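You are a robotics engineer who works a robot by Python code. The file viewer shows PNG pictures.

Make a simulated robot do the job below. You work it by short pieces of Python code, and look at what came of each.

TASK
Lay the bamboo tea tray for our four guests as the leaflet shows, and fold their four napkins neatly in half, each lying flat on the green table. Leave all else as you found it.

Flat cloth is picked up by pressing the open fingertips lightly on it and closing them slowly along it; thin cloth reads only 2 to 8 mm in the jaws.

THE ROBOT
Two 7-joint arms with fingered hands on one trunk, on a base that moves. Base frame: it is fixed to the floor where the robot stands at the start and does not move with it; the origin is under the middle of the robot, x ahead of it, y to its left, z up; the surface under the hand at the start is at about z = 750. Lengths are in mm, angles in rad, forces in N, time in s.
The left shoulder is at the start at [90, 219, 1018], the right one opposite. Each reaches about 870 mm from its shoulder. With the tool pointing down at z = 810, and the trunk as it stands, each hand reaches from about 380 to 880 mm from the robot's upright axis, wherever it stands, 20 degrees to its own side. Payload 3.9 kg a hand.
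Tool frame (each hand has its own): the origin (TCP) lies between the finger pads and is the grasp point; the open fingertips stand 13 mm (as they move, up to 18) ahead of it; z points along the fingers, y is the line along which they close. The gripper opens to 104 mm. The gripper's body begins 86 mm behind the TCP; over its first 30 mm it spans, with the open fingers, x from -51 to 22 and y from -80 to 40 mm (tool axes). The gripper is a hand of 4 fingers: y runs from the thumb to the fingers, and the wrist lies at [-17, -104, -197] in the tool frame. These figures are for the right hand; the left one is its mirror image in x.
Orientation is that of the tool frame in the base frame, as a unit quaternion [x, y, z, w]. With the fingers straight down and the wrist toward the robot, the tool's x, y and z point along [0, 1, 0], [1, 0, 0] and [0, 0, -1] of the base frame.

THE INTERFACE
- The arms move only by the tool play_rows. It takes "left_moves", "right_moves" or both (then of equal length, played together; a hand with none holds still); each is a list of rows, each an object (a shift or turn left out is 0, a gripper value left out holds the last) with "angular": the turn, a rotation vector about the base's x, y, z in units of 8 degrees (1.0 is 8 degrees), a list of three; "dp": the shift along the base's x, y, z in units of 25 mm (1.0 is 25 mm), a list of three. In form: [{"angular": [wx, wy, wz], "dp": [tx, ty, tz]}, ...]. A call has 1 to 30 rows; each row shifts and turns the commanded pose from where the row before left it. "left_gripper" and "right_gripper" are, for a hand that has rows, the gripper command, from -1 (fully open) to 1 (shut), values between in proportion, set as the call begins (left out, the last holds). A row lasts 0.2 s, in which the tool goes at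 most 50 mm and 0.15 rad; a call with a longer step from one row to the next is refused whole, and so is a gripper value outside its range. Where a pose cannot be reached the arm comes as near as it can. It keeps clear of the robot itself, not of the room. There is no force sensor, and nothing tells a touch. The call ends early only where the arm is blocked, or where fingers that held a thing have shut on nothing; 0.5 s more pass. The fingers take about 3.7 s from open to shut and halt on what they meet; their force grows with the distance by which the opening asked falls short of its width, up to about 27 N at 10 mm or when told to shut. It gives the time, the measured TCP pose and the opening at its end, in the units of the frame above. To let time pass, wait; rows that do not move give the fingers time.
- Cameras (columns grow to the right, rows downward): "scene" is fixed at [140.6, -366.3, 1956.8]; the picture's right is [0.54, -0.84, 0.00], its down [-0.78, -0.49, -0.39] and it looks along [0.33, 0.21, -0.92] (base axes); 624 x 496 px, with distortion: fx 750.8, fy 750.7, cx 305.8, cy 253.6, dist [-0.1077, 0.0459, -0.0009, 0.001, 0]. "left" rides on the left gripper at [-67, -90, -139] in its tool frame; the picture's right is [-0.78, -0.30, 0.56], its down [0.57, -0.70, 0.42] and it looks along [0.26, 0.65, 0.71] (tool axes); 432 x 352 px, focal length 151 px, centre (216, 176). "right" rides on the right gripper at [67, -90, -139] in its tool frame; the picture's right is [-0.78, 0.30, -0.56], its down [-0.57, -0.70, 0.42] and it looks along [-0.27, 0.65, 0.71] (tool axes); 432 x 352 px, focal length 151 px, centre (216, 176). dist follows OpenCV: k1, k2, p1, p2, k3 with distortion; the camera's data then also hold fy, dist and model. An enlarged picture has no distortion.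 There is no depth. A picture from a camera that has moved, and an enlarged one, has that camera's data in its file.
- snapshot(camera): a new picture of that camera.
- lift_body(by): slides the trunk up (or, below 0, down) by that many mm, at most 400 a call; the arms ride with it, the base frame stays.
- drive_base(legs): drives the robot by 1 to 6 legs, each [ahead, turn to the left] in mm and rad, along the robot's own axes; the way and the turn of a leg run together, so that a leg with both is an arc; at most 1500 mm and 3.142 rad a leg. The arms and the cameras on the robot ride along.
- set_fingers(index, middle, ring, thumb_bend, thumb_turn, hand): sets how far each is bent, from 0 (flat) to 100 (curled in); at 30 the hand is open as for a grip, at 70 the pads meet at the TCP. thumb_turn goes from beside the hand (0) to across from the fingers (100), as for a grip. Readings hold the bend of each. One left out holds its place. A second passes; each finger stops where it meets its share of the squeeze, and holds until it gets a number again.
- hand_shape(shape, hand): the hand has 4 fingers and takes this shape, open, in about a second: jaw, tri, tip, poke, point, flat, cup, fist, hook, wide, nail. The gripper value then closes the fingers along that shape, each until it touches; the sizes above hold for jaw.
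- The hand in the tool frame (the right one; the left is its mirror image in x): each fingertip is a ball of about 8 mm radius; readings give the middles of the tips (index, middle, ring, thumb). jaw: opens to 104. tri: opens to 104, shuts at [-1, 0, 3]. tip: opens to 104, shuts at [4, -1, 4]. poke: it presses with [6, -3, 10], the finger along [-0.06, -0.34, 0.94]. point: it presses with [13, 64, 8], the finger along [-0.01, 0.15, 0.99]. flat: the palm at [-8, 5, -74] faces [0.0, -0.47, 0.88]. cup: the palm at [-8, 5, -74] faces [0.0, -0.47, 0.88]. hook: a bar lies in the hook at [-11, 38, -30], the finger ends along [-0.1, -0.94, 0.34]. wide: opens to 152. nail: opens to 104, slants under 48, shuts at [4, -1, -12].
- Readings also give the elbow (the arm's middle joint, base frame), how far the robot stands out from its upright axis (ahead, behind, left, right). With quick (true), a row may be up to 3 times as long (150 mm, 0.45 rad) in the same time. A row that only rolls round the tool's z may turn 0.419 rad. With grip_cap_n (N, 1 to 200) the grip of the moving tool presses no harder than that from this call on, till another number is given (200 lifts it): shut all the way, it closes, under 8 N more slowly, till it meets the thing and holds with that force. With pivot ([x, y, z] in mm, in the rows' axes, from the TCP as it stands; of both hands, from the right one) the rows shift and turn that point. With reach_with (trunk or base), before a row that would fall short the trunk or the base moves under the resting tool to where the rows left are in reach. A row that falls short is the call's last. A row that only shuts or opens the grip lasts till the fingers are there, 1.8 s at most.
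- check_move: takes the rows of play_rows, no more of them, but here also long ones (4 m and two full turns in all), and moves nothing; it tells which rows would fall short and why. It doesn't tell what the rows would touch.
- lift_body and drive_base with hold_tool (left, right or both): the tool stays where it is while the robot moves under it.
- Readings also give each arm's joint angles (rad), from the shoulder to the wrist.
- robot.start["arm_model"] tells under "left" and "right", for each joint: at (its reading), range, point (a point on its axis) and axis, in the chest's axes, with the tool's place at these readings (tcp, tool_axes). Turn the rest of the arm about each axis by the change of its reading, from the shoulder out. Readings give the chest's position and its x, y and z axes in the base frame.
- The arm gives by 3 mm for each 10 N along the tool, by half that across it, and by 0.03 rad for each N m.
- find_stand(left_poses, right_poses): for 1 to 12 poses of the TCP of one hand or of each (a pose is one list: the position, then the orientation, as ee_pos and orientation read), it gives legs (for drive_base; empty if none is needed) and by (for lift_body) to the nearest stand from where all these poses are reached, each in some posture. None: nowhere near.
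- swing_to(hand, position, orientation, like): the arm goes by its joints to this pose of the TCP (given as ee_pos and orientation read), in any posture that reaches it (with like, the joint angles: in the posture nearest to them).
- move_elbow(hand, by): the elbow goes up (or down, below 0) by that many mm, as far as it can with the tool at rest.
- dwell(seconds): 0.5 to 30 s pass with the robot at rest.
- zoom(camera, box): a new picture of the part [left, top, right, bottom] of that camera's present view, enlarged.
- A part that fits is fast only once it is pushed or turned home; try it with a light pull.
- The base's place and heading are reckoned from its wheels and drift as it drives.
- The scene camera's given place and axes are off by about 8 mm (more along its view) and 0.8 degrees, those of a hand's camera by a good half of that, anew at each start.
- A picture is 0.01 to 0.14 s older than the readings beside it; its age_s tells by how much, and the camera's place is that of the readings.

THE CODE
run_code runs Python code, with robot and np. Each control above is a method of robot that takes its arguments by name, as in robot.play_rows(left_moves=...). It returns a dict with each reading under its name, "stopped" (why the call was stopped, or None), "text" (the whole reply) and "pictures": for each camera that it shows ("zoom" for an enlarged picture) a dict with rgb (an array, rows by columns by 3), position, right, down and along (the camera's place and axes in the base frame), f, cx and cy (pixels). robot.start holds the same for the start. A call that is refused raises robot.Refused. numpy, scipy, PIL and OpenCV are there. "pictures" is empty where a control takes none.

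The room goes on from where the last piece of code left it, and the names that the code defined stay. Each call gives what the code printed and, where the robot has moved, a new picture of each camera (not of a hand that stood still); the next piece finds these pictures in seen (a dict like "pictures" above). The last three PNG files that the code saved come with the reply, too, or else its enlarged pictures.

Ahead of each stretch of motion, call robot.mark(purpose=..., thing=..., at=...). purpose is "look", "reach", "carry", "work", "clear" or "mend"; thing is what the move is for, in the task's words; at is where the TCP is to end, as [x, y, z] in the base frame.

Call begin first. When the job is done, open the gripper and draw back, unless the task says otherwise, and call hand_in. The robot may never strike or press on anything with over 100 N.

Request:
begin()

```text
The code runs in /workdir/runs/start0.
time_s: 0.0
left_ee_pos: [551.5, 86.7, 981.0]
left_orientation: [0.71, 0.705, -0.001, -0.001]
left_finger_gap: 103.7
left_shape: jaw
left_bend: [30.0, 30.0, 30.0, 30.0, 98.0]
left_fingertips: [[-12.0, 59.0, 3.2], [10.2, 60.2, 3.4], [35.4, 60.6, 0.6], [0.3, -59.3, 0.9]]
left_joint angles: [1.318, 1.033, -0.808, 2.129, 1.155, -1.709, 1.248]
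left_elbow: [316.9, 399.0, 1034.9]
right_ee_pos: [482.4, -367.3, 906.1]
right_orientation: [0.705, 0.709, 0.001, 0.005]
right_finger_gap: 103.7
right_shape: jaw
right_bend: [30.0, 30.0, 30.0, 30.0, 98.0]
right_fingertips: [[11.9, 58.4, 3.1], [-11.4, 60.0, 4.3], [-35.8, 59.0, 0.4], [-0.4, -60.4, 1.5]]
right_joint angles: [0.164, 0.979, 0.328, 2.32, 1.005, -1.759, 0.483]
right_elbow: [137.0, -465.9, 857.8]
trunk travel left (down, up): [-456.0, 484.0]
robot x, y, heading: [-0.6, 0.0, 0.001]
stands out: [630.0, 240.0, 470.0, 540.0]
chest position: [-0.0, -0.1, 1003.4]
chest axes: [[1.0, 0.0, -0.0002], [0.0, 1.0, 0.0001], [0.0002, -0.0001, 1.0]]
at 0 s; pictures: scene, right, left
```

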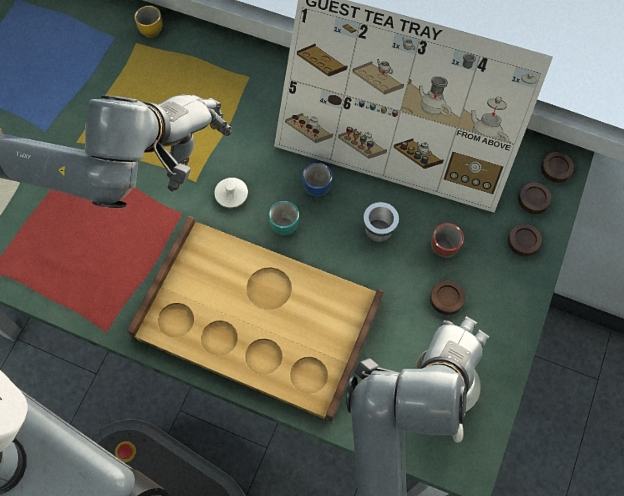

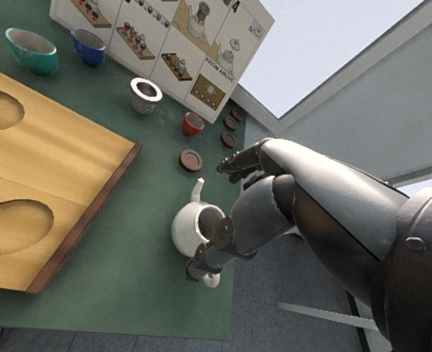

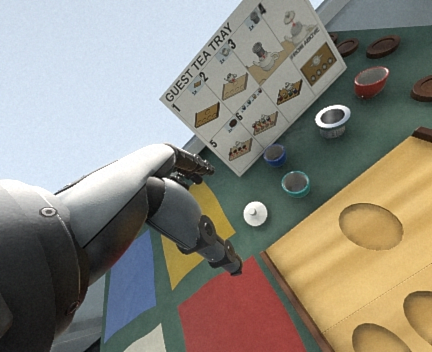

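```python
print(robot.start.keys())
for k,v in robot.start['pictures'].items(): print(k,{a:b for a,b in v.items() if a!='rgb'})
print(robot.start['arm_model'])
z1=robot.zoom(camera='scene',box=[270,0,560,220])
z2=robot.zoom(camera='scene',box=[280,80,400,180])
z3=robot.zoom(camera='scene',box=[385,110,515,215])
```

```text
dict_keys(['stopped', 'text', 'time_s', 'left_ee_pos', 'left_orientation', 'left_finger_gap', 'left_shape', 'left_bend', 'left_fingertips', 'left_joint angles', 'left_elbow', 'right_ee_pos', 'right_orientation', 'right_finger_gap', 'right_shape', 'right_bend', 'right_fingertips', 'right_joint angles', 'right_elbow', 'trunk travel left (down, up)', 'robot x, y, heading', 'stands out', 'chest position', 'chest axes', 'pictures', 'arm_model'])
scene {'position': array([ 140.6, -366.3, 1956.8]), 'right': array([ 0.5369, -0.8437,  0.    ]), 'down': array([-0.7752, -0.4933, -0.3947]), 'along': array([ 0.333 ,  0.2119, -0.9188]), 'f': 750.8, 'cx': 305.8, 'cy': 253.6, 'fy': 750.7, 'dist': array([-0.1077,  0.0459, -0.0009,  0.001 ,  0.    ]), 'model': 'radial', 'age_s': 0.068}
right {'position': array([ 391.4, -300. , 1044. ]), 'right': array([ 0.295 , -0.7712,  0.5642]), 'down': array([-0.6961, -0.5779, -0.4259]), 'along': array([ 0.6545, -0.2671, -0.7073]), 'f': 151.2, 'cx': 216.0, 'cy': 176.0, 'age_s': 0.032}
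left {'position': array([ 460.9,   20.5, 1119.4]), 'right': array([-0.3046, -0.7738, -0.5554]), 'down': array([-0.6978,  0.5782, -0.4227]), 'along': array([ 0.6483,  0.2588, -0.7161]), 'f': 151.2, 'cx': 216.0, 'cy': 176.0, 'age_s': 0.048}
{'left': {'at': [1.31842, 1.03271, -0.80879, 2.13017, 1.15454, -1.70833, 1.24861], 'range': [[-1.15192, 2.96706], [-0.40143, 2.56563], [-2.56563, 2.56563], [0.03491, 2.51327], [-2.86234, 2.86234], [-2.00713, 2.00713], [-3.00197, 3.00197]], 'point': [[69.8, 153.6, 0.1], [89.7, 218.6, 14.8], [152.2, 278.8, 16.6], [317.0, 399.1, 31.6], [362.9, 303.3, 70.3], [447.1, 104.4, 174.5], [480.1, 104.2, 130.5]], 'axis': [[0.0, -0.9554, -0.2955], [0.2496, -0.2861, 0.9251], [-0.7198, -0.6939, -0.0204], [0.2667, -0.2492, -0.931], [-0.1614, 0.9408, -0.2981], [-0.7612, -0.3109, -0.5691], [-0.6, 0.0047, 0.8]], 'slides': [False, False, False, False, False, False, False], 'tcp': [551.0, 86.8, -22.3], 'tool_axes': [[0.0078, 1.0, -0.0001], [1.0, -0.0078, -0.0022], [-0.0022, -0.0001, -1.0]]}, 'right': {'at': [0.16336, 0.9793, 0.32882, 2.31884, 1.00531, -1.75912, 0.48398], 'range': [[-1.15192, 2.96706], [-0.40143, 2.56563], [-2.56563, 2.56563], [0.03491, 2.51327], [-2.86234, 2.86234], [-2.00713, 2.00713], [-3.00197, 3.00197]], 'point': [[69.8, -153.5, 0.1], [73.2, -222.9, 0.4], [84.2, -294.7, -47.1], [136.6, -466.1, -145.7], [220.3, -436.4, -75.7], [376.3, -383.3, 98.5], [409.8, -383.4, 54.9]], 'axis': [[0.0, -0.9553, 0.2956], [-0.9867, -0.0481, -0.1556], [0.1267, -0.8271, -0.5476], [-0.4155, -0.5455, 0.7278], [0.5741, 0.4633, 0.6751], [0.3731, -0.8819, 0.288], [0.6085, -0.0018, -0.7936]], 'slides': [False, False, False, False, False, False, False], 'tcp': [482.3, -367.1, -97.3], 'tool_axes': [[-0.0044, 1.0, -0.0056], [1.0, 0.0044, 0.0083], [0.0083, -0.0056, -0.9999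]]}}
at 0 s; pictures: 002_zoom.png, 003_zoom.png, 004_zoom.png
```

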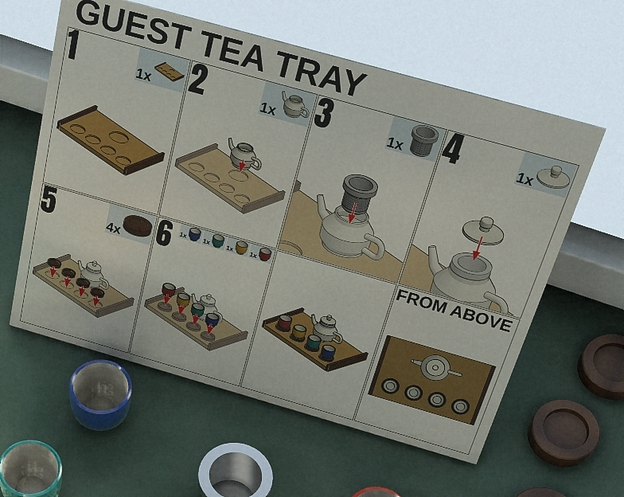

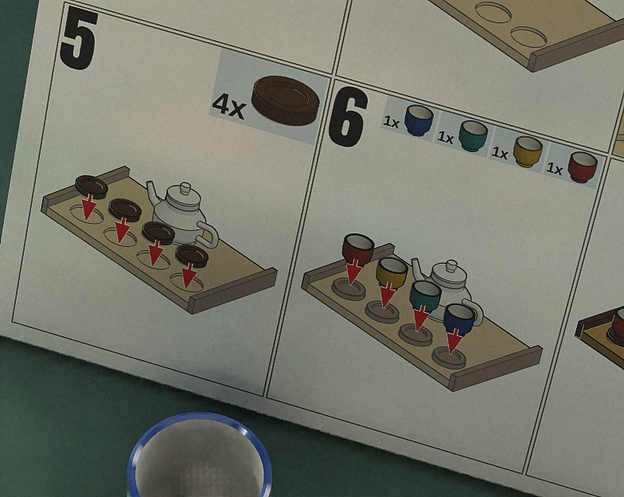

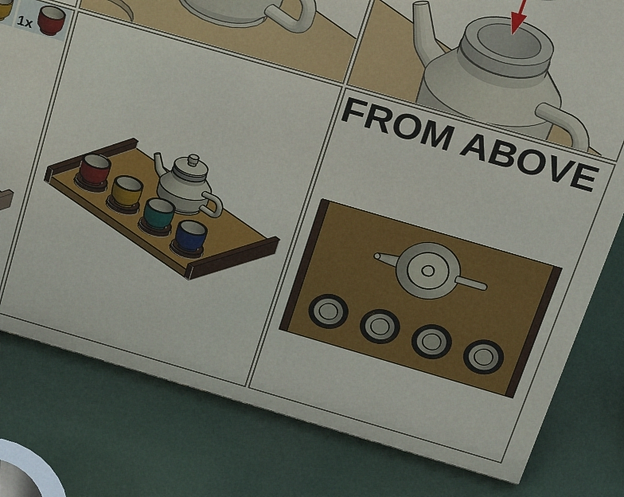

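```python
z4=robot.zoom(camera='scene',box=[385,25,555,160])
z5=robot.zoom(camera='scene',box=[0,0,260,210])
z6=robot.zoom(camera='scene',box=[0,150,260,360])
```

```text
at 0 s; pictures: 005_zoom.png, 006_zoom.png, 007_zoom.png
```

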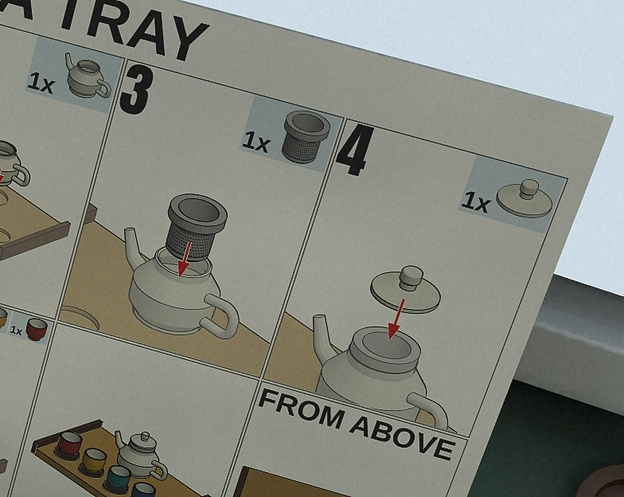

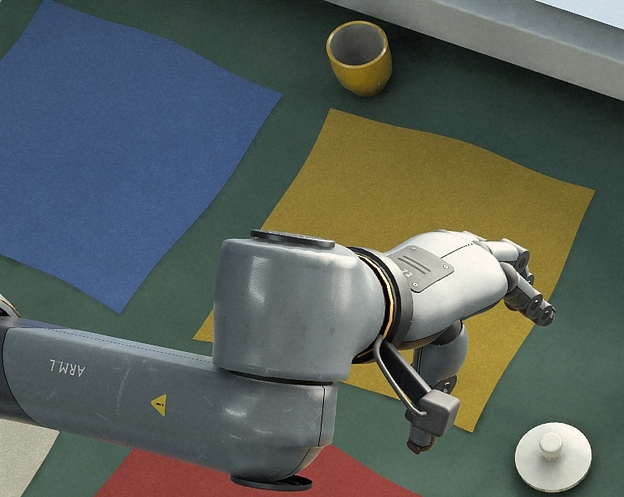

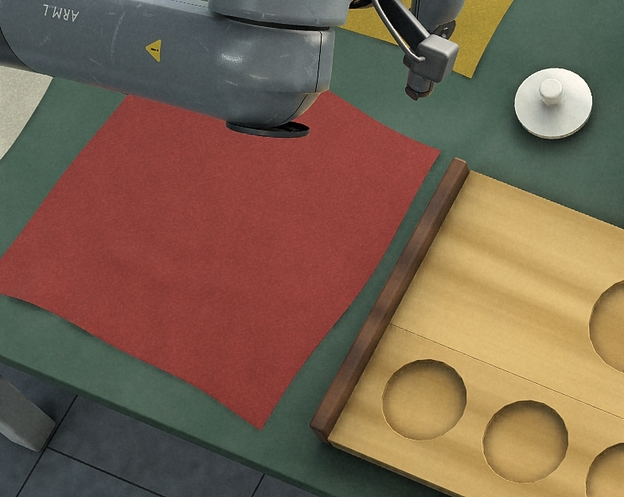

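```python
z7=robot.zoom(camera='scene',box=[200,140,350,260])
z8=robot.zoom(camera='scene',box=[350,180,510,320])
z9=robot.zoom(camera='scene',box=[120,205,400,430])
```

```text
at 0 s; pictures: 008_zoom.png, 009_zoom.png, 010_zoom.png
```

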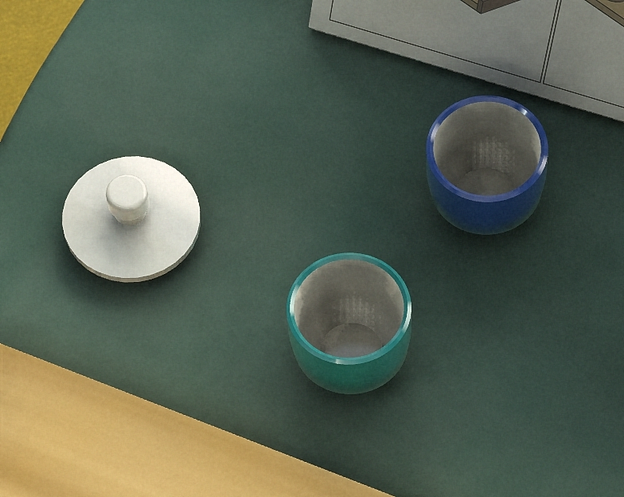

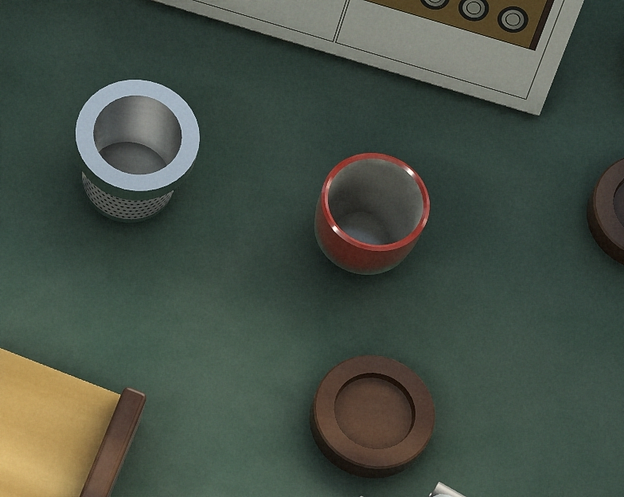

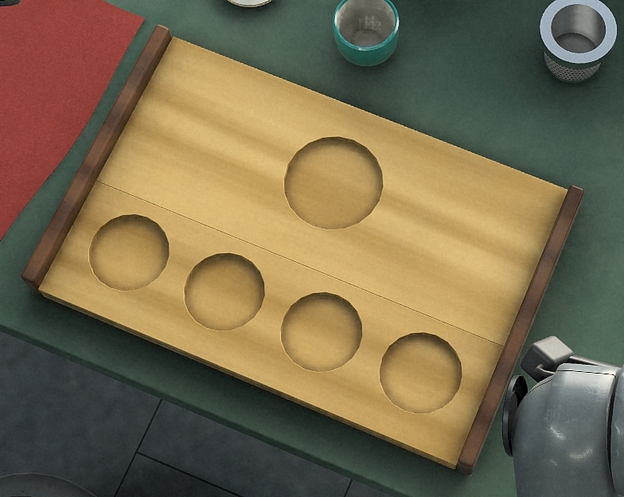

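```python
z10=robot.zoom(camera='scene',box=[480,135,620,270])
z11=robot.zoom(camera='scene',box=[380,300,540,460])
z12=robot.zoom(camera='right',box=[130,140,290,300])
```

```text
at 0 s; pictures: 011_zoom.png, 012_zoom.png, 013_zoom.png
```

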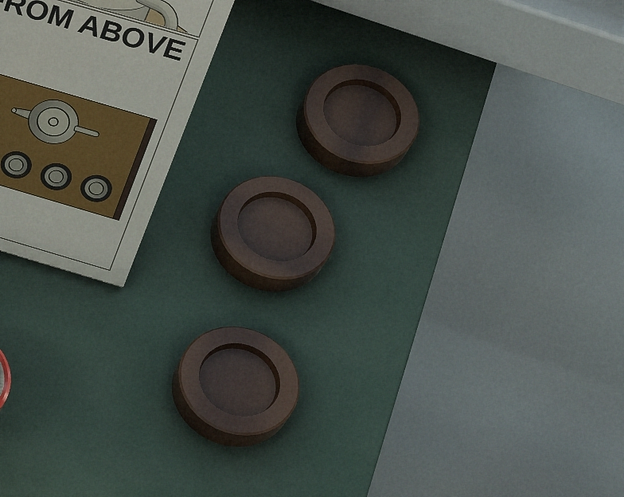

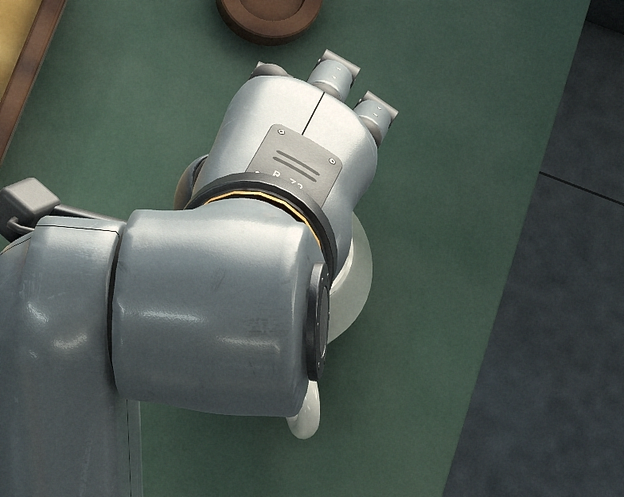

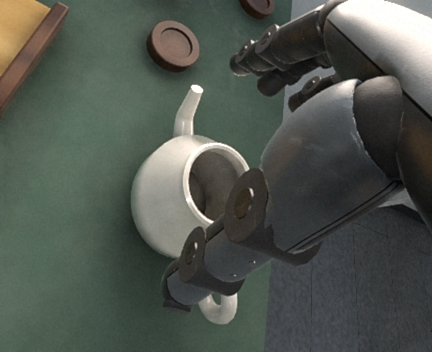

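```python
import cv2
from PIL import Image, ImageDraw
from scipy.spatial.transform import Rotation as Rot
np.set_printoptions(precision=1,suppress=True,linewidth=160)
def P(r):
    if 'pictures' in r: 
        return list(r['pictures'].values())[0]
    return r
def ray(p,u,v):
    p=P(p)
    if p.get('dist') is not None and np.any(np.array(p['dist'])!=0):
        K=np.array([[p['f'],0,p['cx']],[0,p.get('fy',p['f']),p['cy']],[0,0,1]])
        x,y=cv2.undistortPoints(np.array([[[u,v]]],float),K,np.array(p['dist']))[0,0]
    else:
        x=(u-p['cx'])/p['f']; y=(v-p['cy'])/p.get('fy',p['f'])
    d=np.array(p['right'])*x+np.array(p['down'])*y+np.array(p['along'])
    return np.array(p['position'],float),d/np.linalg.norm(d)
def bp(p,u,v,z=750):
    o,d=ray(p,u,v); return o+d*(z-o[2])/d[2]
def proj(p,X):
    p=P(p); X=np.atleast_2d(np.array(X,float))-p['position']
    c=np.stack([X@p['right'],X@p['down'],X@p['along']],1)
    x=c[:,0]/c[:,2]; y=c[:,1]/c[:,2]
    if p.get('dist') is not None:
        k1,k2,p1,p2,k3=p['dist']; r2=x*x+y*y; s=1+k1*r2+k2*r2**2+k3*r2**3
        x,y=x*s+2*p1*x*y+p2*(r2+2*x*x), y*s+p1*(r2+2*y*y)+2*p2*x*y
    return np.stack([x*p['f']+p['cx'],y*p.get('fy',p['f'])+p['cy']],1).squeeze()
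def tri(*obs):
    A=np.zeros((3,3));b=np.zeros(3);rs=[]
    for p,u,v in obs:
        o,d=ray(p,u,v);M=np.eye(3)-np.outer(d,d);A+=M;b+=M@o;rs.append((o,M))
    X=np.linalg.solve(A,b)
    return X,[round(float(np.linalg.norm(M@(X-o))),1) for o,M in rs]
print({k:v for k,v in P(z7).items() if k!='rgb'})
S0=robot.start['pictures']['scene'];R0=robot.start['pictures']['right'];L0=robot.start['pictures']['left']
print('lid knob',tri((z7,126,193),(L0,253,213)))
print('teal',tri((z7,349,308),(L0,295,181),(R0,31,42)))
print('blue',tri((z7,487,149),(L0,274,151),(R0,88,40)))
print('strainer',tri((z8,137,134),(L0,333,115),(R0,146,90)))
print('red',tri((z8,375,201),(L0,371,75),(R0,194,118)))
print('saucer1',tri((z8,375,412),(z12,174,44)))
for n,uv in dict(pot=(333,183),h1=(129,252),h2=(224,291),h3=(321,332),h4=(420,373),c1=(163,27),c2=(577,187),c3=(465,466),c4=(31,279)).items(): print(n,bp(z9,*uv,z=770))
for uv in [(361,113),(276,226),(238,380)]: print('s',bp(z10,*uv,z=765))
print('yellowcup',bp(z5,357,43,795))
print('napk red',[bp(z6,*uv) for uv in [(439,151),(262,430),(0,290),(330,92)]])
print('napk yel',[bp(z5,*uv) for uv in [(330,108),(595,191),(472,432),(193,338)]])
print('napk blue',[bp(z5,*uv) for uv in [(45,0),(282,94),(121,313)]])
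print('white',[bp(z6,*uv) for uv in [(53,77),(0,160)]])
print('table',[bp(S0,*uv) for uv in [(594,151),(490,495),(0,303),(440,490),(160,0)]])
print('leaflet',[bp(S0,*uv) for uv in [(275,147),(495,211)]])
```

```text
{'position': array([ 140.6, -366.3, 1956.8]), 'right': array([ 0.5, -0.8,  0. ]), 'down': array([-0.8, -0.5, -0.4]), 'along': array([ 0.3,  0.2, -0.9]), 'f': 3093.1, 'cx': 439.6, 'cy': 470.0, 'age_s': 0.068}
lid knob (array([619.9, 103.9, 741.3]), [0.5, 0.5])
teal (array([603.9, -22.8, 802.6]), [6.5, 4.4, 2.8])
blue (array([697. , -32.3, 804. ]), [5.6, 3.9, 2.3])
strainer (array([ 685. , -167.5,  806.2]), [6.0, 3.4, 4.5])
red (array([ 719.8, -279. ,  801. ]), [8.7, 5.5, 8.5])
saucer1 (array([ 633.9, -332.7,  772.1]), [4.9, 4.9])
pot [482.9 -74.3 770. ]
h1 [353.   25.5 770. ]
h2 [366.6 -53.1 770. ]
h3 [ 379.4 -132.3  770. ]
h4 [ 392.7 -211.2  770. ]
c1 [521.1 115.5 770. ]
c2 [ 581.3 -235.2  770. ]
c3 [ 352.6 -275.1  770. ]
c4 [296.   75.2 770. ]
s [ 972.  -388.8  765. ]
s [ 890.6 -380.5  765. ]
s [ 804.6 -401.4  765. ]
yellowcup [827.4 442.9 795. ]
napk red [array([525. , 141.9, 750. ]), array([275. , 116.9, 750. ]), array([255.6, 350. , 750. ]), array([520.8, 244.6, 750. ])]
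napk yel [array([784.2, 450.6, 750. ]), array([835.7, 206.6, 750. ]), array([590.3, 158.5, 750. ]), array([538.7, 402.1, 750. ])]
napk blue [array([742.4, 740.6, 750. ]), array([773.8, 495.4, 750. ]), array([525.5, 467.5, 750. ])]
white [array([414.3, 436.8, 750. ]), array([337. , 422.9, 750. ])]
table [array([1048.3, -434.3,  750. ]), array([ 386.1, -550.5,  750. ]), array([214.6, 309.1, 750. ]), array([ 351.5, -480.1,  750. ]), array([899.9, 477.3, 750. ])]
leaflet [array([729.9,  76.9, 750. ]), array([ 831.8, -331.1,  750. ])]
at 0 s; pictures: none, as the robot has not moved
```

```python
import os,pickle
print(os.getcwd())
def mosaic(cam,box=None,k=4):
    W,H=(624,496) if cam=='scene' else (432,352)
    if box is None: box=[0,0,W,H]
    tw,th=W/k,H/k
    ov=0.88 if cam=='scene' else 0.97
    nx=max(1,int(np.ceil((box[2]-box[0]-tw)/(tw*ov)))+1); ny=max(1,int(np.ceil((box[3]-box[1]-th)/(th*ov)))+1)
    xs=np.linspace(box[0],max(box[0],box[2]-tw),nx); ys=np.linspace(box[1],max(box[1],box[3]-th),ny)
    tiles=[]
    for y in ys:
        for x in xs:
            x=min(x,W-tw);y=min(y,H-th)
            tiles.append(P(robot.zoom(camera=cam,box=[float(x),float(y),float(x+tw),float(y+th)])))
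    f=np.median([t['f'] for t in tiles])
    ext=np.array([[(-t['cx'])/t['f'],(-t['cy'])/t['f'],(t['rgb'].shape[1]-1-t['cx'])/t['f'],(t['rgb'].shape[0]-1-t['cy'])/t['f']] for t in tiles])
    x0,y0=ext[:,0].min(),ext[:,1].min();x1,y1=ext[:,2].max(),ext[:,3].max()
    w,h=int((x1-x0)*f)+1,int((y1-y0)*f)+1
    cx,cy=-x0*f,-y0*f
    acc=np.zeros((h,w,3),np.float32);wt=np.zeros((h,w),np.float32)
    for t in tiles:
        s=f/t['f'];M=np.array([[s,0,cx-s*t['cx']],[0,s,cy-s*t['cy']]])
        hh,ww=t['rgb'].shape[:2]
        m=np.minimum.outer(np.minimum(np.arange(hh)+1,hh-np.arange(hh)),np.minimum(np.arange(ww)+1,ww-np.arange(ww))).astype(np.float32)
        m=np.clip(m,0,30)
        mw=cv2.warpAffine(m,M,(w,h))
        acc+=cv2.warpAffine(t['rgb'].astype(np.float32),M,(w,h),borderMode=cv2.BORDER_REPLICATE)*mw[...,None];wt+=mw
    out={a:tiles[0][a] for a in('position','right','down','along')}
    out.update(f=float(f),cx=float(cx),cy=float(cy),rgb=np.clip(acc/np.maximum(wt,1e-6)[...,None],0,255).astype(np.uint8),cam=cam)
    return out
def save(img,name):
    Image.fromarray(img if isinstance(img,np.ndarray) else img['rgb']).save(name+'.png')
MS0=mosaic('scene',k=4);MR0=mosaic('right',k=4);ML0=mosaic('left',k=4)
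for m in(MS0,MR0,ML0):print(m['rgb'].shape,m['f'],m['cx'],m['cy'])
save(MS0,'ms0');save(MR0,'mr0');save(ML0,'ml0')
```

```text
/workdir/runs/start0
(1979, 2488, 3) 2909.2 1220.4339472025767 1010.8289053751399
(1408, 1728, 3) 604.8 864.0 704.0
(1408, 1728, 3) 604.8 864.0 704.0
at 0 s; pictures: mr0.png, ml0.png
```

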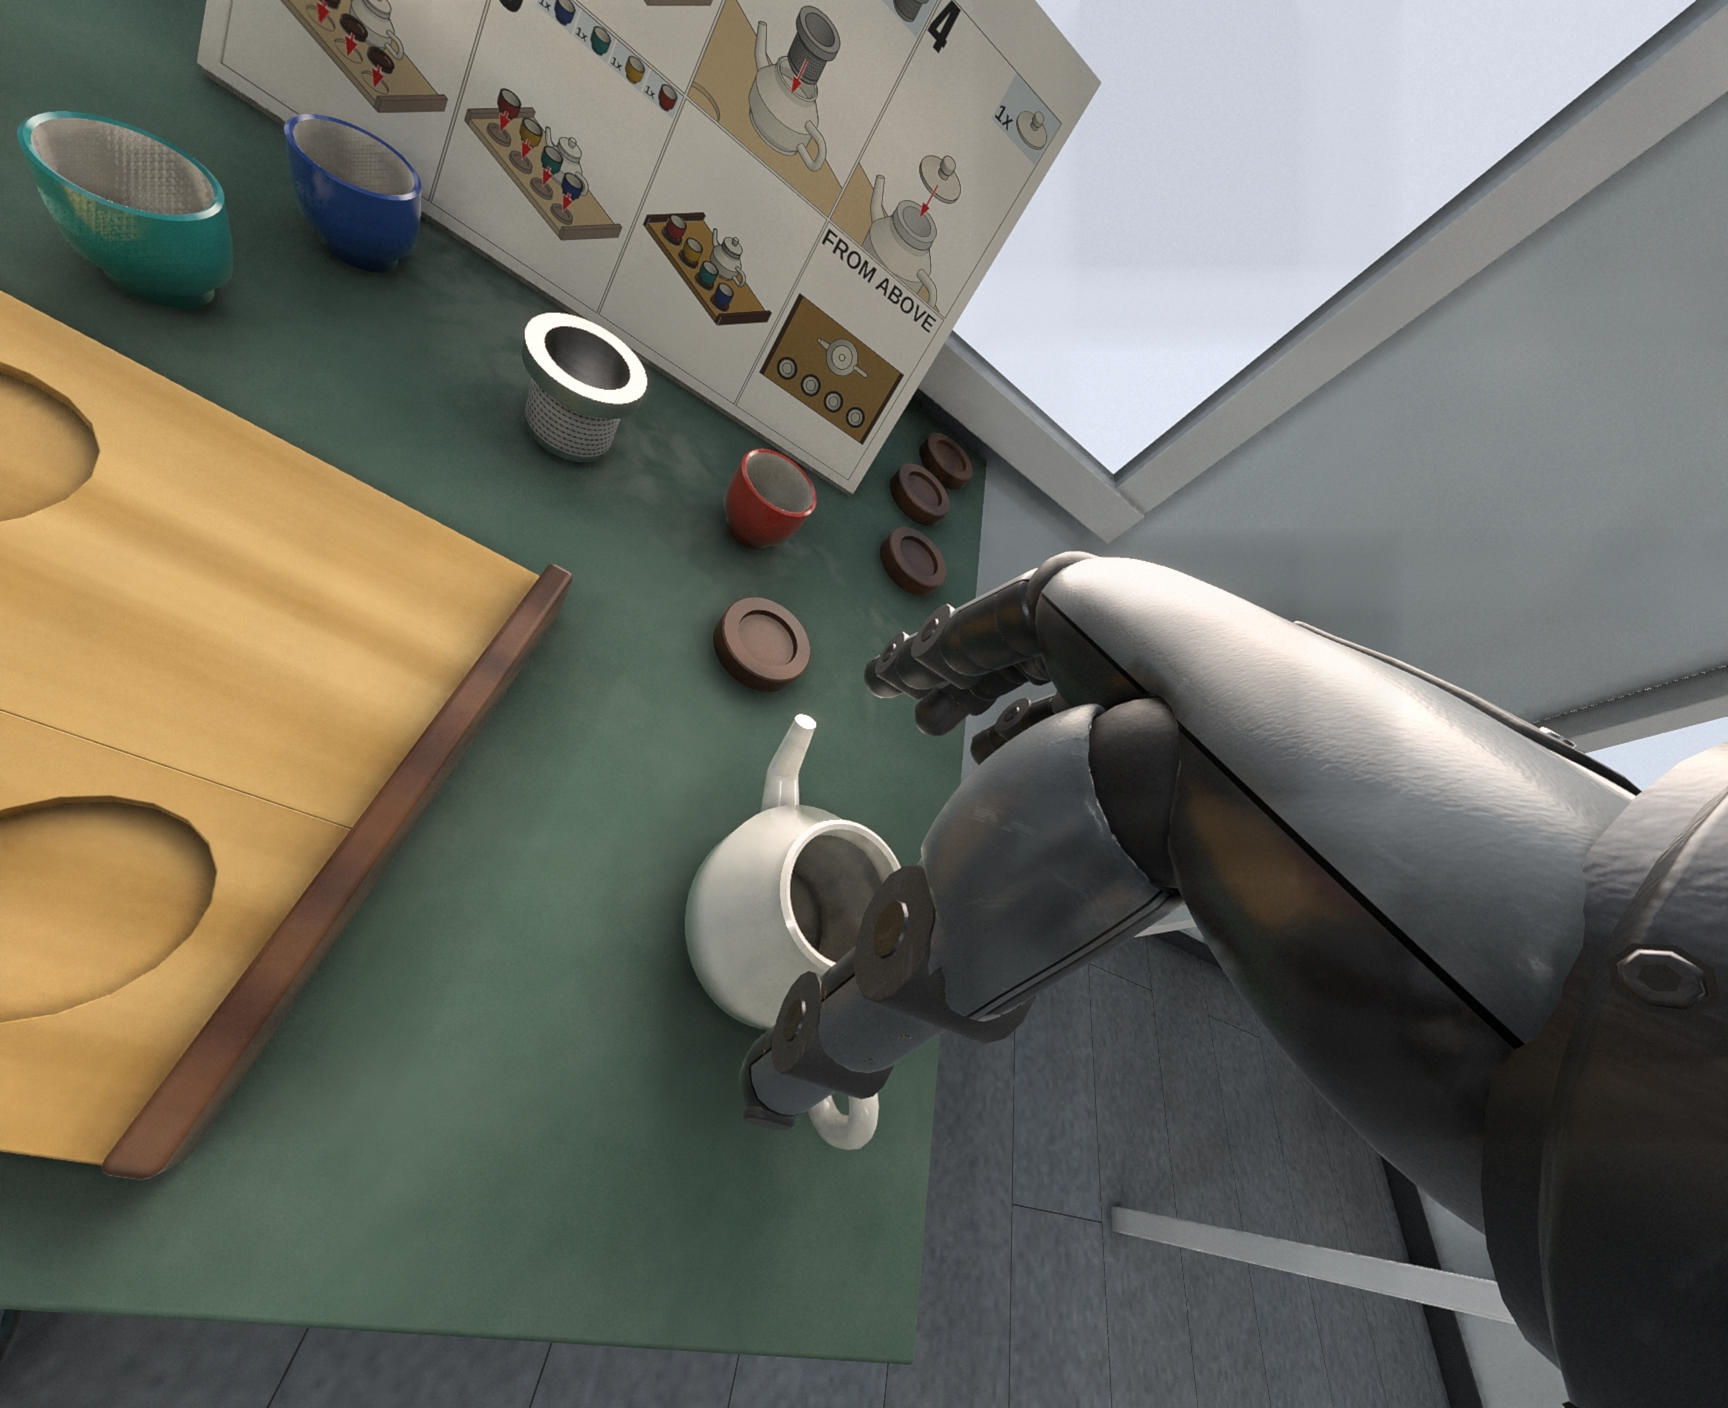

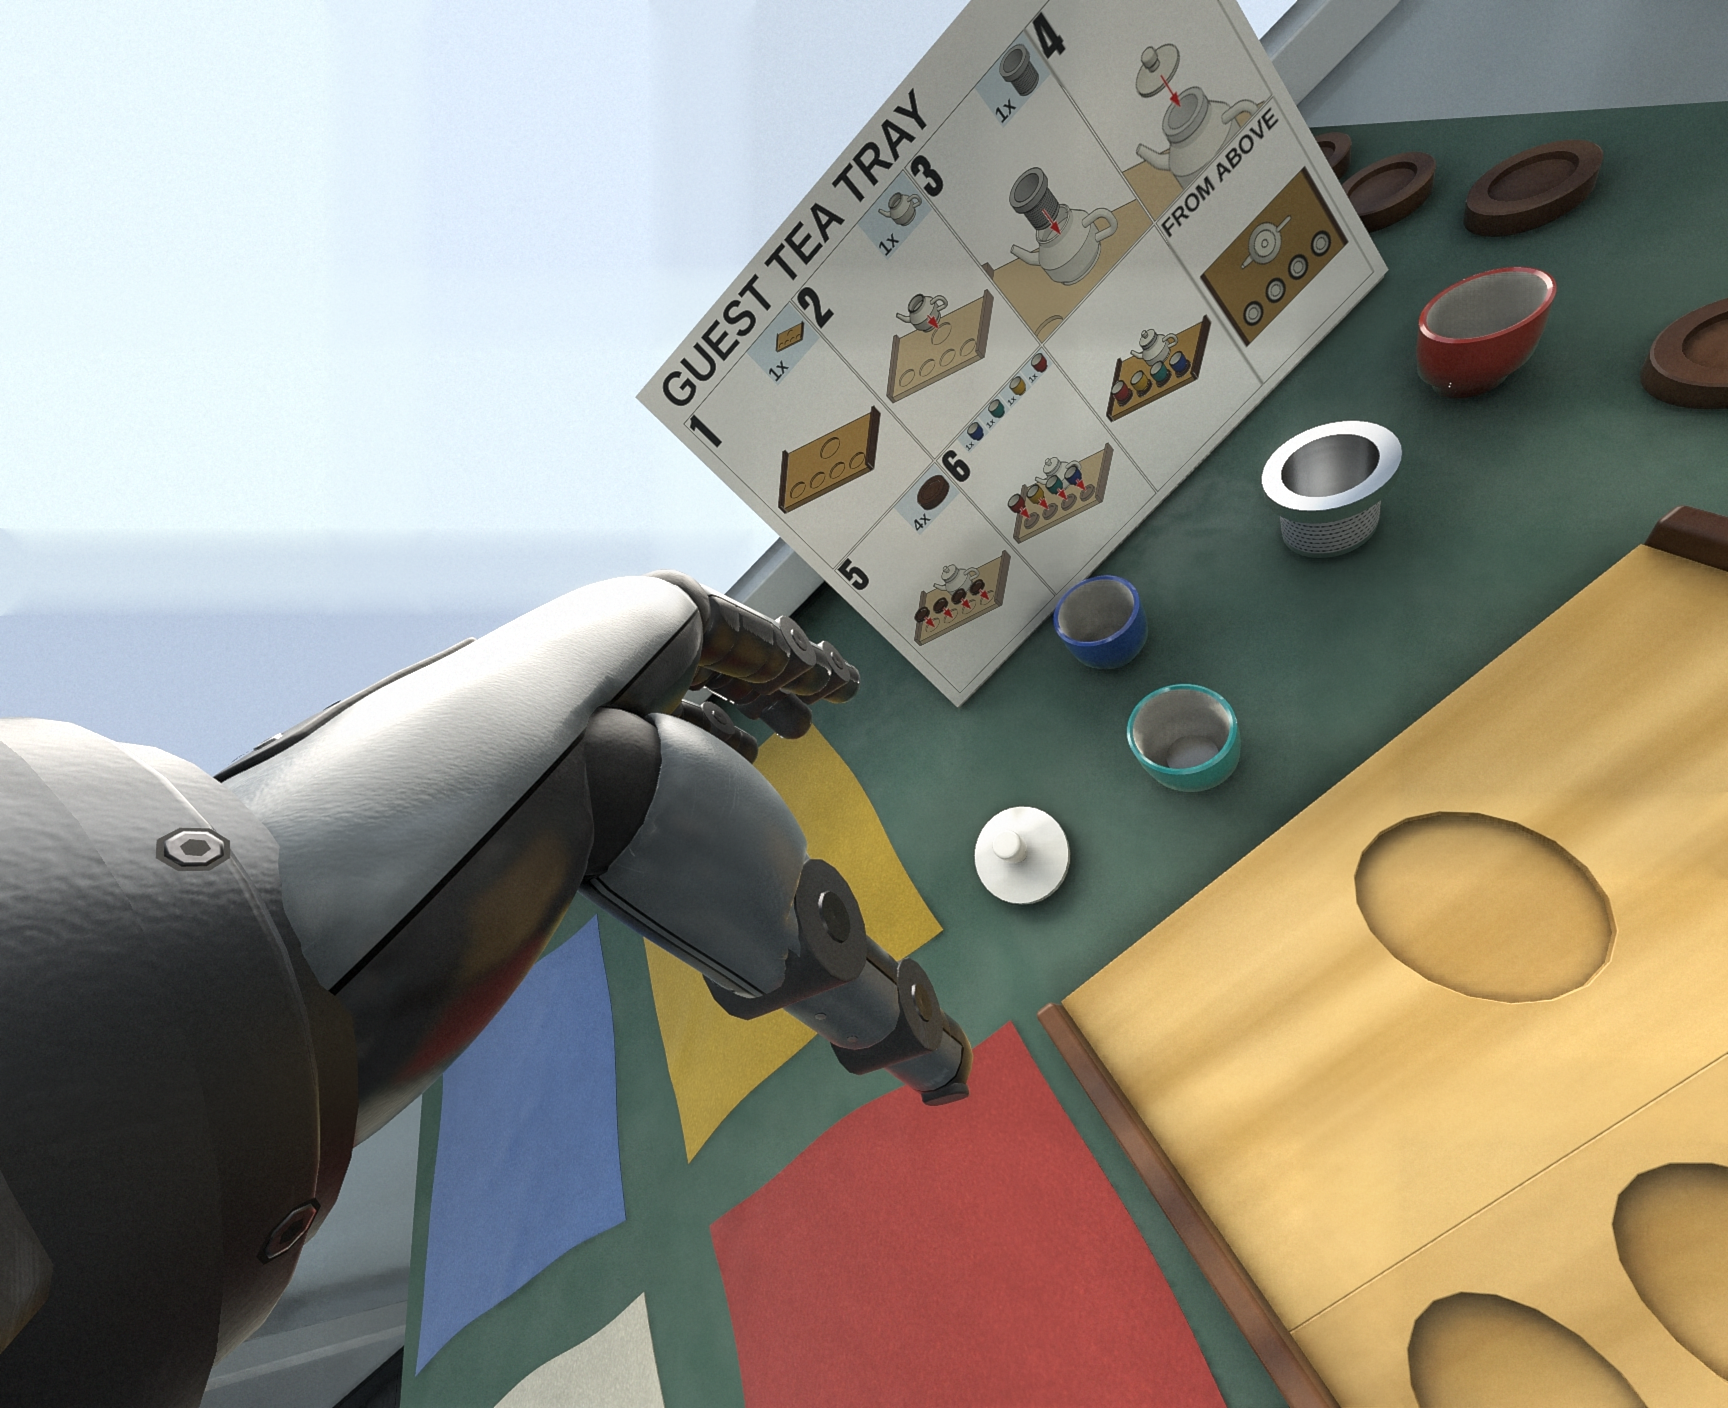

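View /workdir/runs/start0/ms0.png

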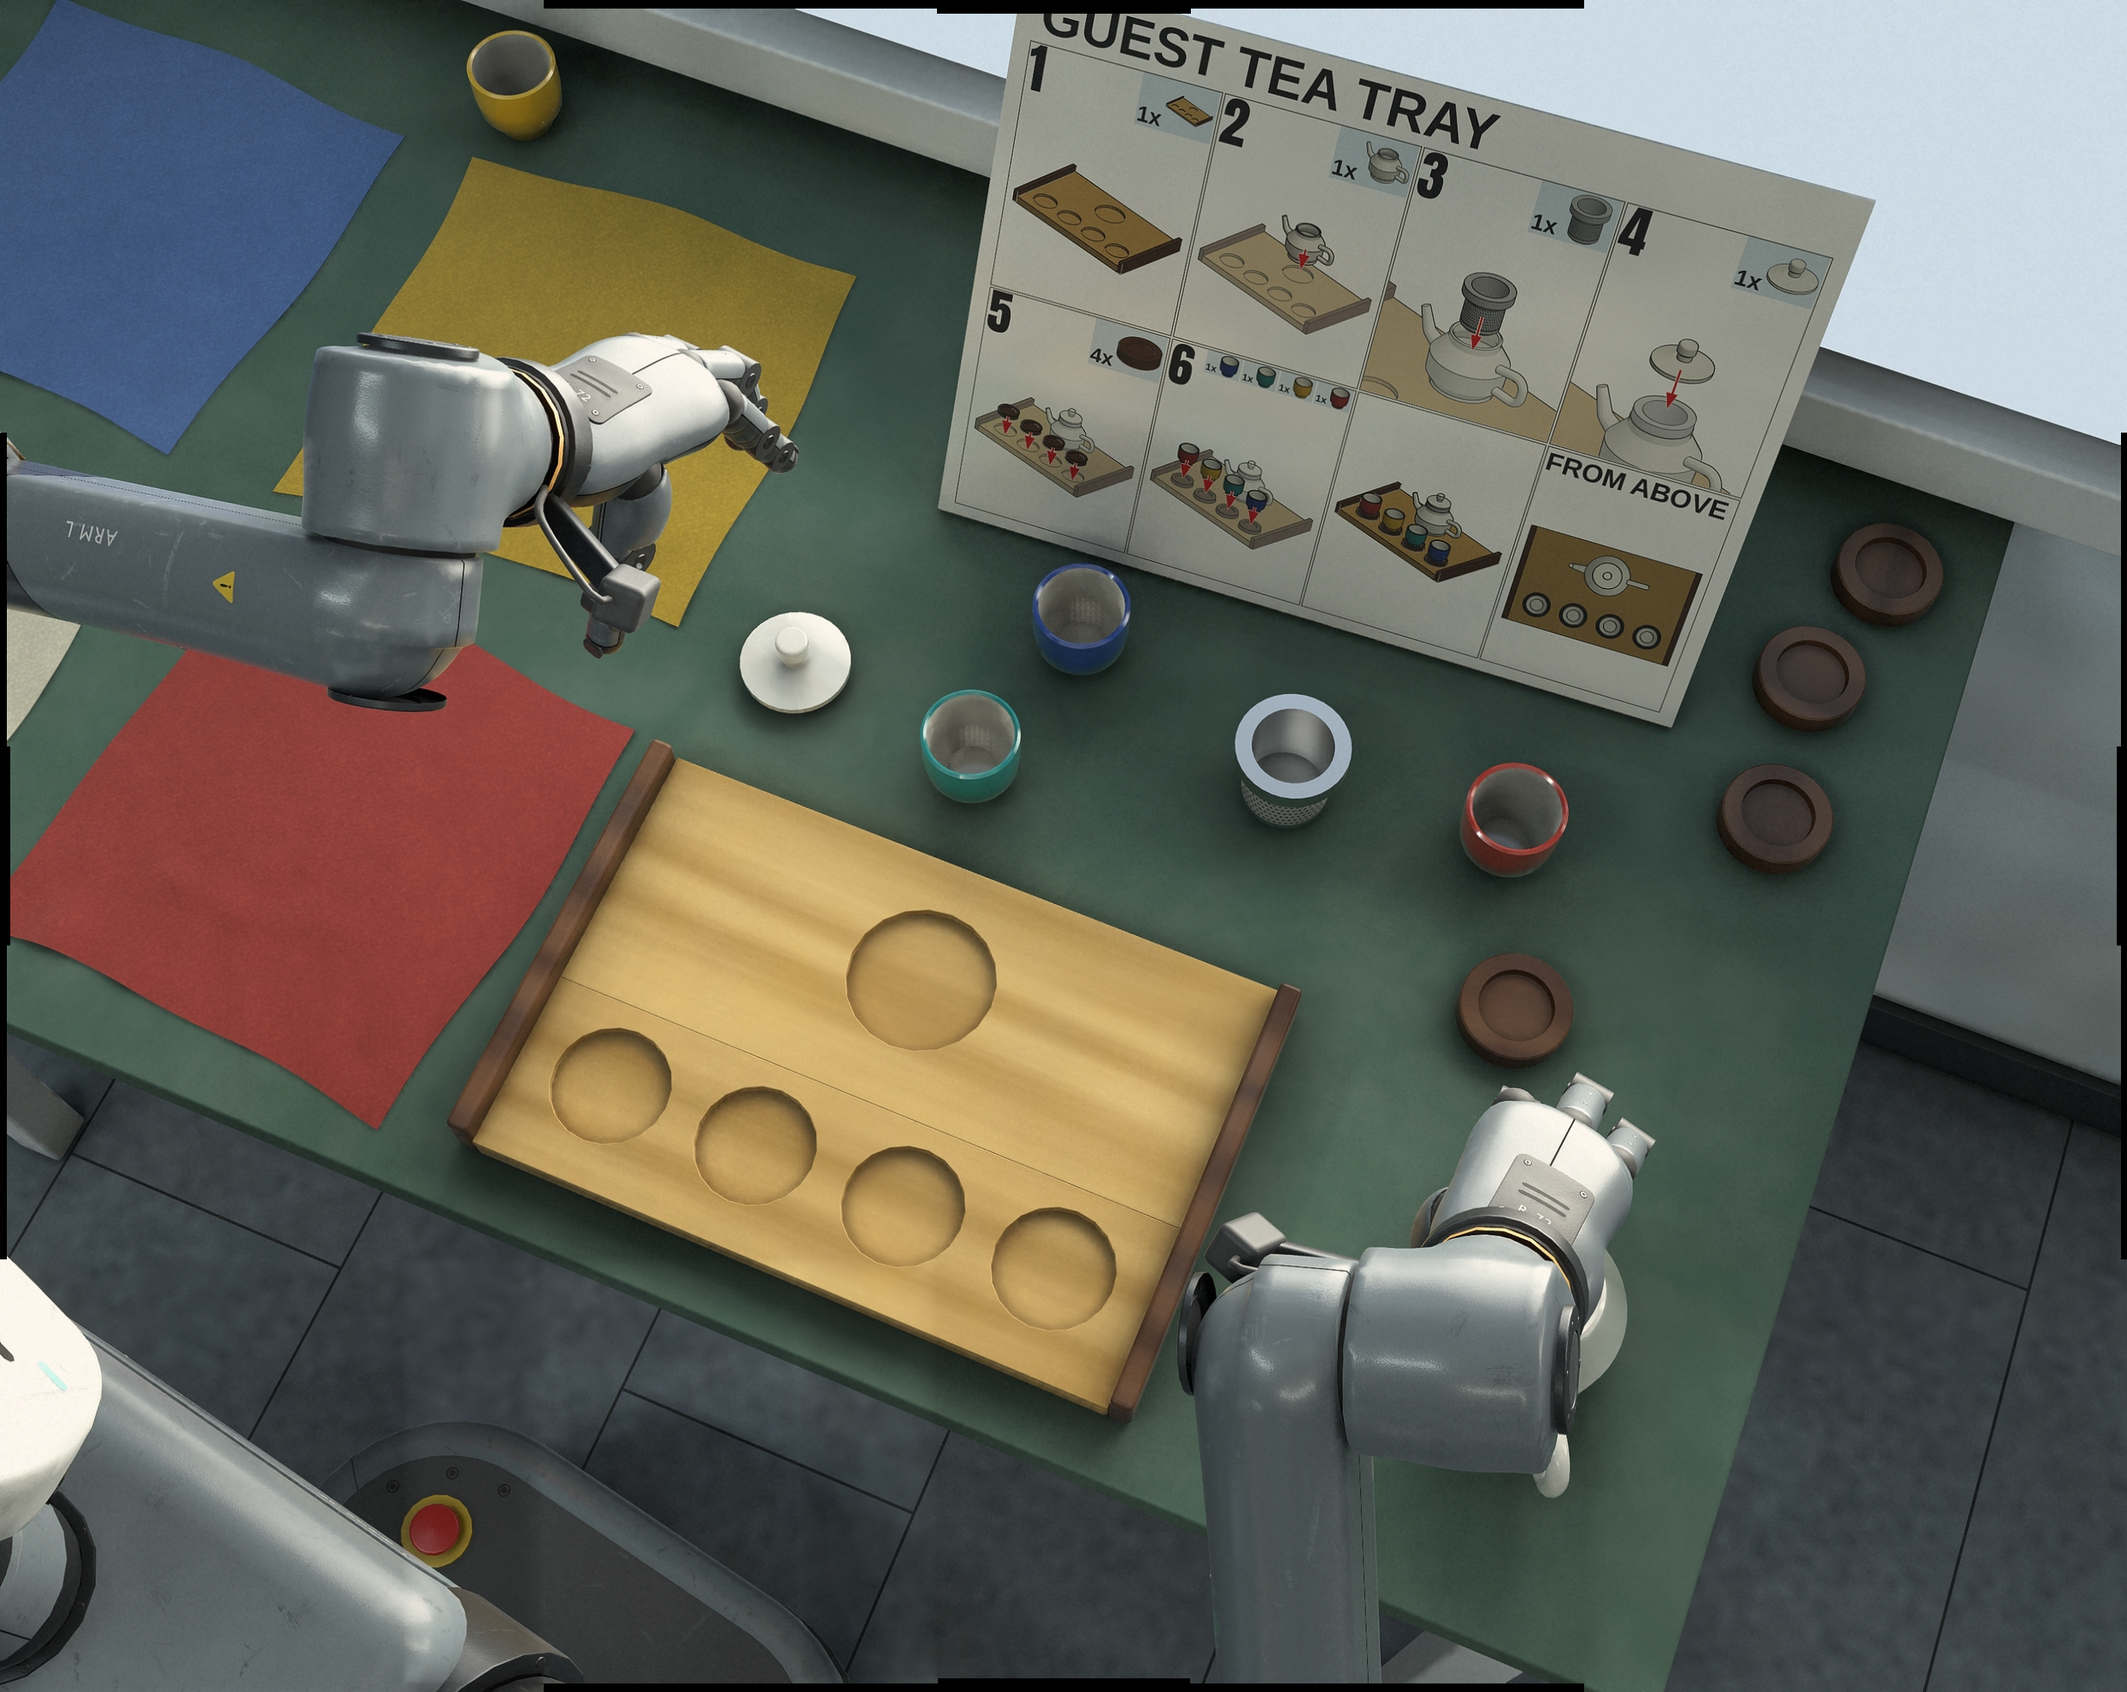

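```python
st=robot.start
def pose(r,h): return np.array(r[h+'_ee_pos'],float),Rot.from_quat(r[h+'_orientation'])
def tips(r,h):
    p,R=pose(r,h);return p+R.apply(np.array(r[h+'_fingertips']))
def crop(m,box,s=2,marks=None,curves=None,grid=50):
    m=P(m) if isinstance(m,dict) else {'rgb':m}
    x0,y0,x1,y1=[int(v) for v in box]
    im=Image.fromarray(m['rgb']).crop((x0,y0,x1,y1)).resize((int((x1-x0)*s),int((y1-y0)*s)),Image.BICUBIC)
    d=ImageDraw.Draw(im)
    T=lambda u,v:((u-x0+.5)*s-.5,(v-y0+.5)*s-.5)
    if grid:
        for x in range((x0//grid+1)*grid,x1,grid): X=T(x,0)[0];d.line([X,0,X,8],fill=(255,0,255));d.text((X+2,8),str(x),fill=(255,0,255))
        for y in range((y0//grid+1)*grid,y1,grid): Y=T(0,y)[1];d.line([0,Y,8,Y],fill=(255,0,255));d.text((10,Y-4),str(y),fill=(255,0,255))
    for uv in (marks if marks is not None else []):
        X,Y=T(*uv);d.line([X-6,Y,X+6,Y],fill=(255,0,0));d.line([X,Y-6,X,Y+6],fill=(255,0,0))
    for c in (curves or []):
        for uv in c:
            X,Y=T(*uv);d.ellipse([X-.8,Y-.8,X+.8,Y+.8],fill=(255,255,0))
    return np.array(im)
def sheet(ims,n=3):
    h=max(i.shape[0] for i in ims);w=max(i.shape[1] for i in ims);rows=(len(ims)+n-1)//n
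    o=np.zeros((rows*(h+4),min(n,len(ims))*(w+4),3),np.uint8)
    for k,i in enumerate(ims):o[(k//n)*(h+4):(k//n)*(h+4)+i.shape[0],(k%n)*(w+4):(k%n)*(w+4)+i.shape[1]]=i
    return o
def ball(m,c,r=8):
    d=np.array(c)-P(m)['position'];d/=np.linalg.norm(d);a=np.cross(d,[0.3,0.2,1]);a/=np.linalg.norm(a);b=np.cross(d,a)
    t=np.linspace(0,2*np.pi,30);return proj(m,c+r*(np.outer(np.cos(t),a)+np.outer(np.sin(t),b)))
a=crop(MR0,[700,600,1100,1180],1.5,curves=[ball(MR0,t) for t in tips(st,'right')])
b=crop(ML0,[628,600,1028,1180],1.5,curves=[ball(ML0,t) for t in tips(st,'left')])
c=crop(MS0,[620,380,1020,860],1.5,curves=[ball(MS0,t) for t in tips(st,'left')])
save(sheet([a,b,c]),'a')
```

```text
at 0 s; pictures: a.png
```

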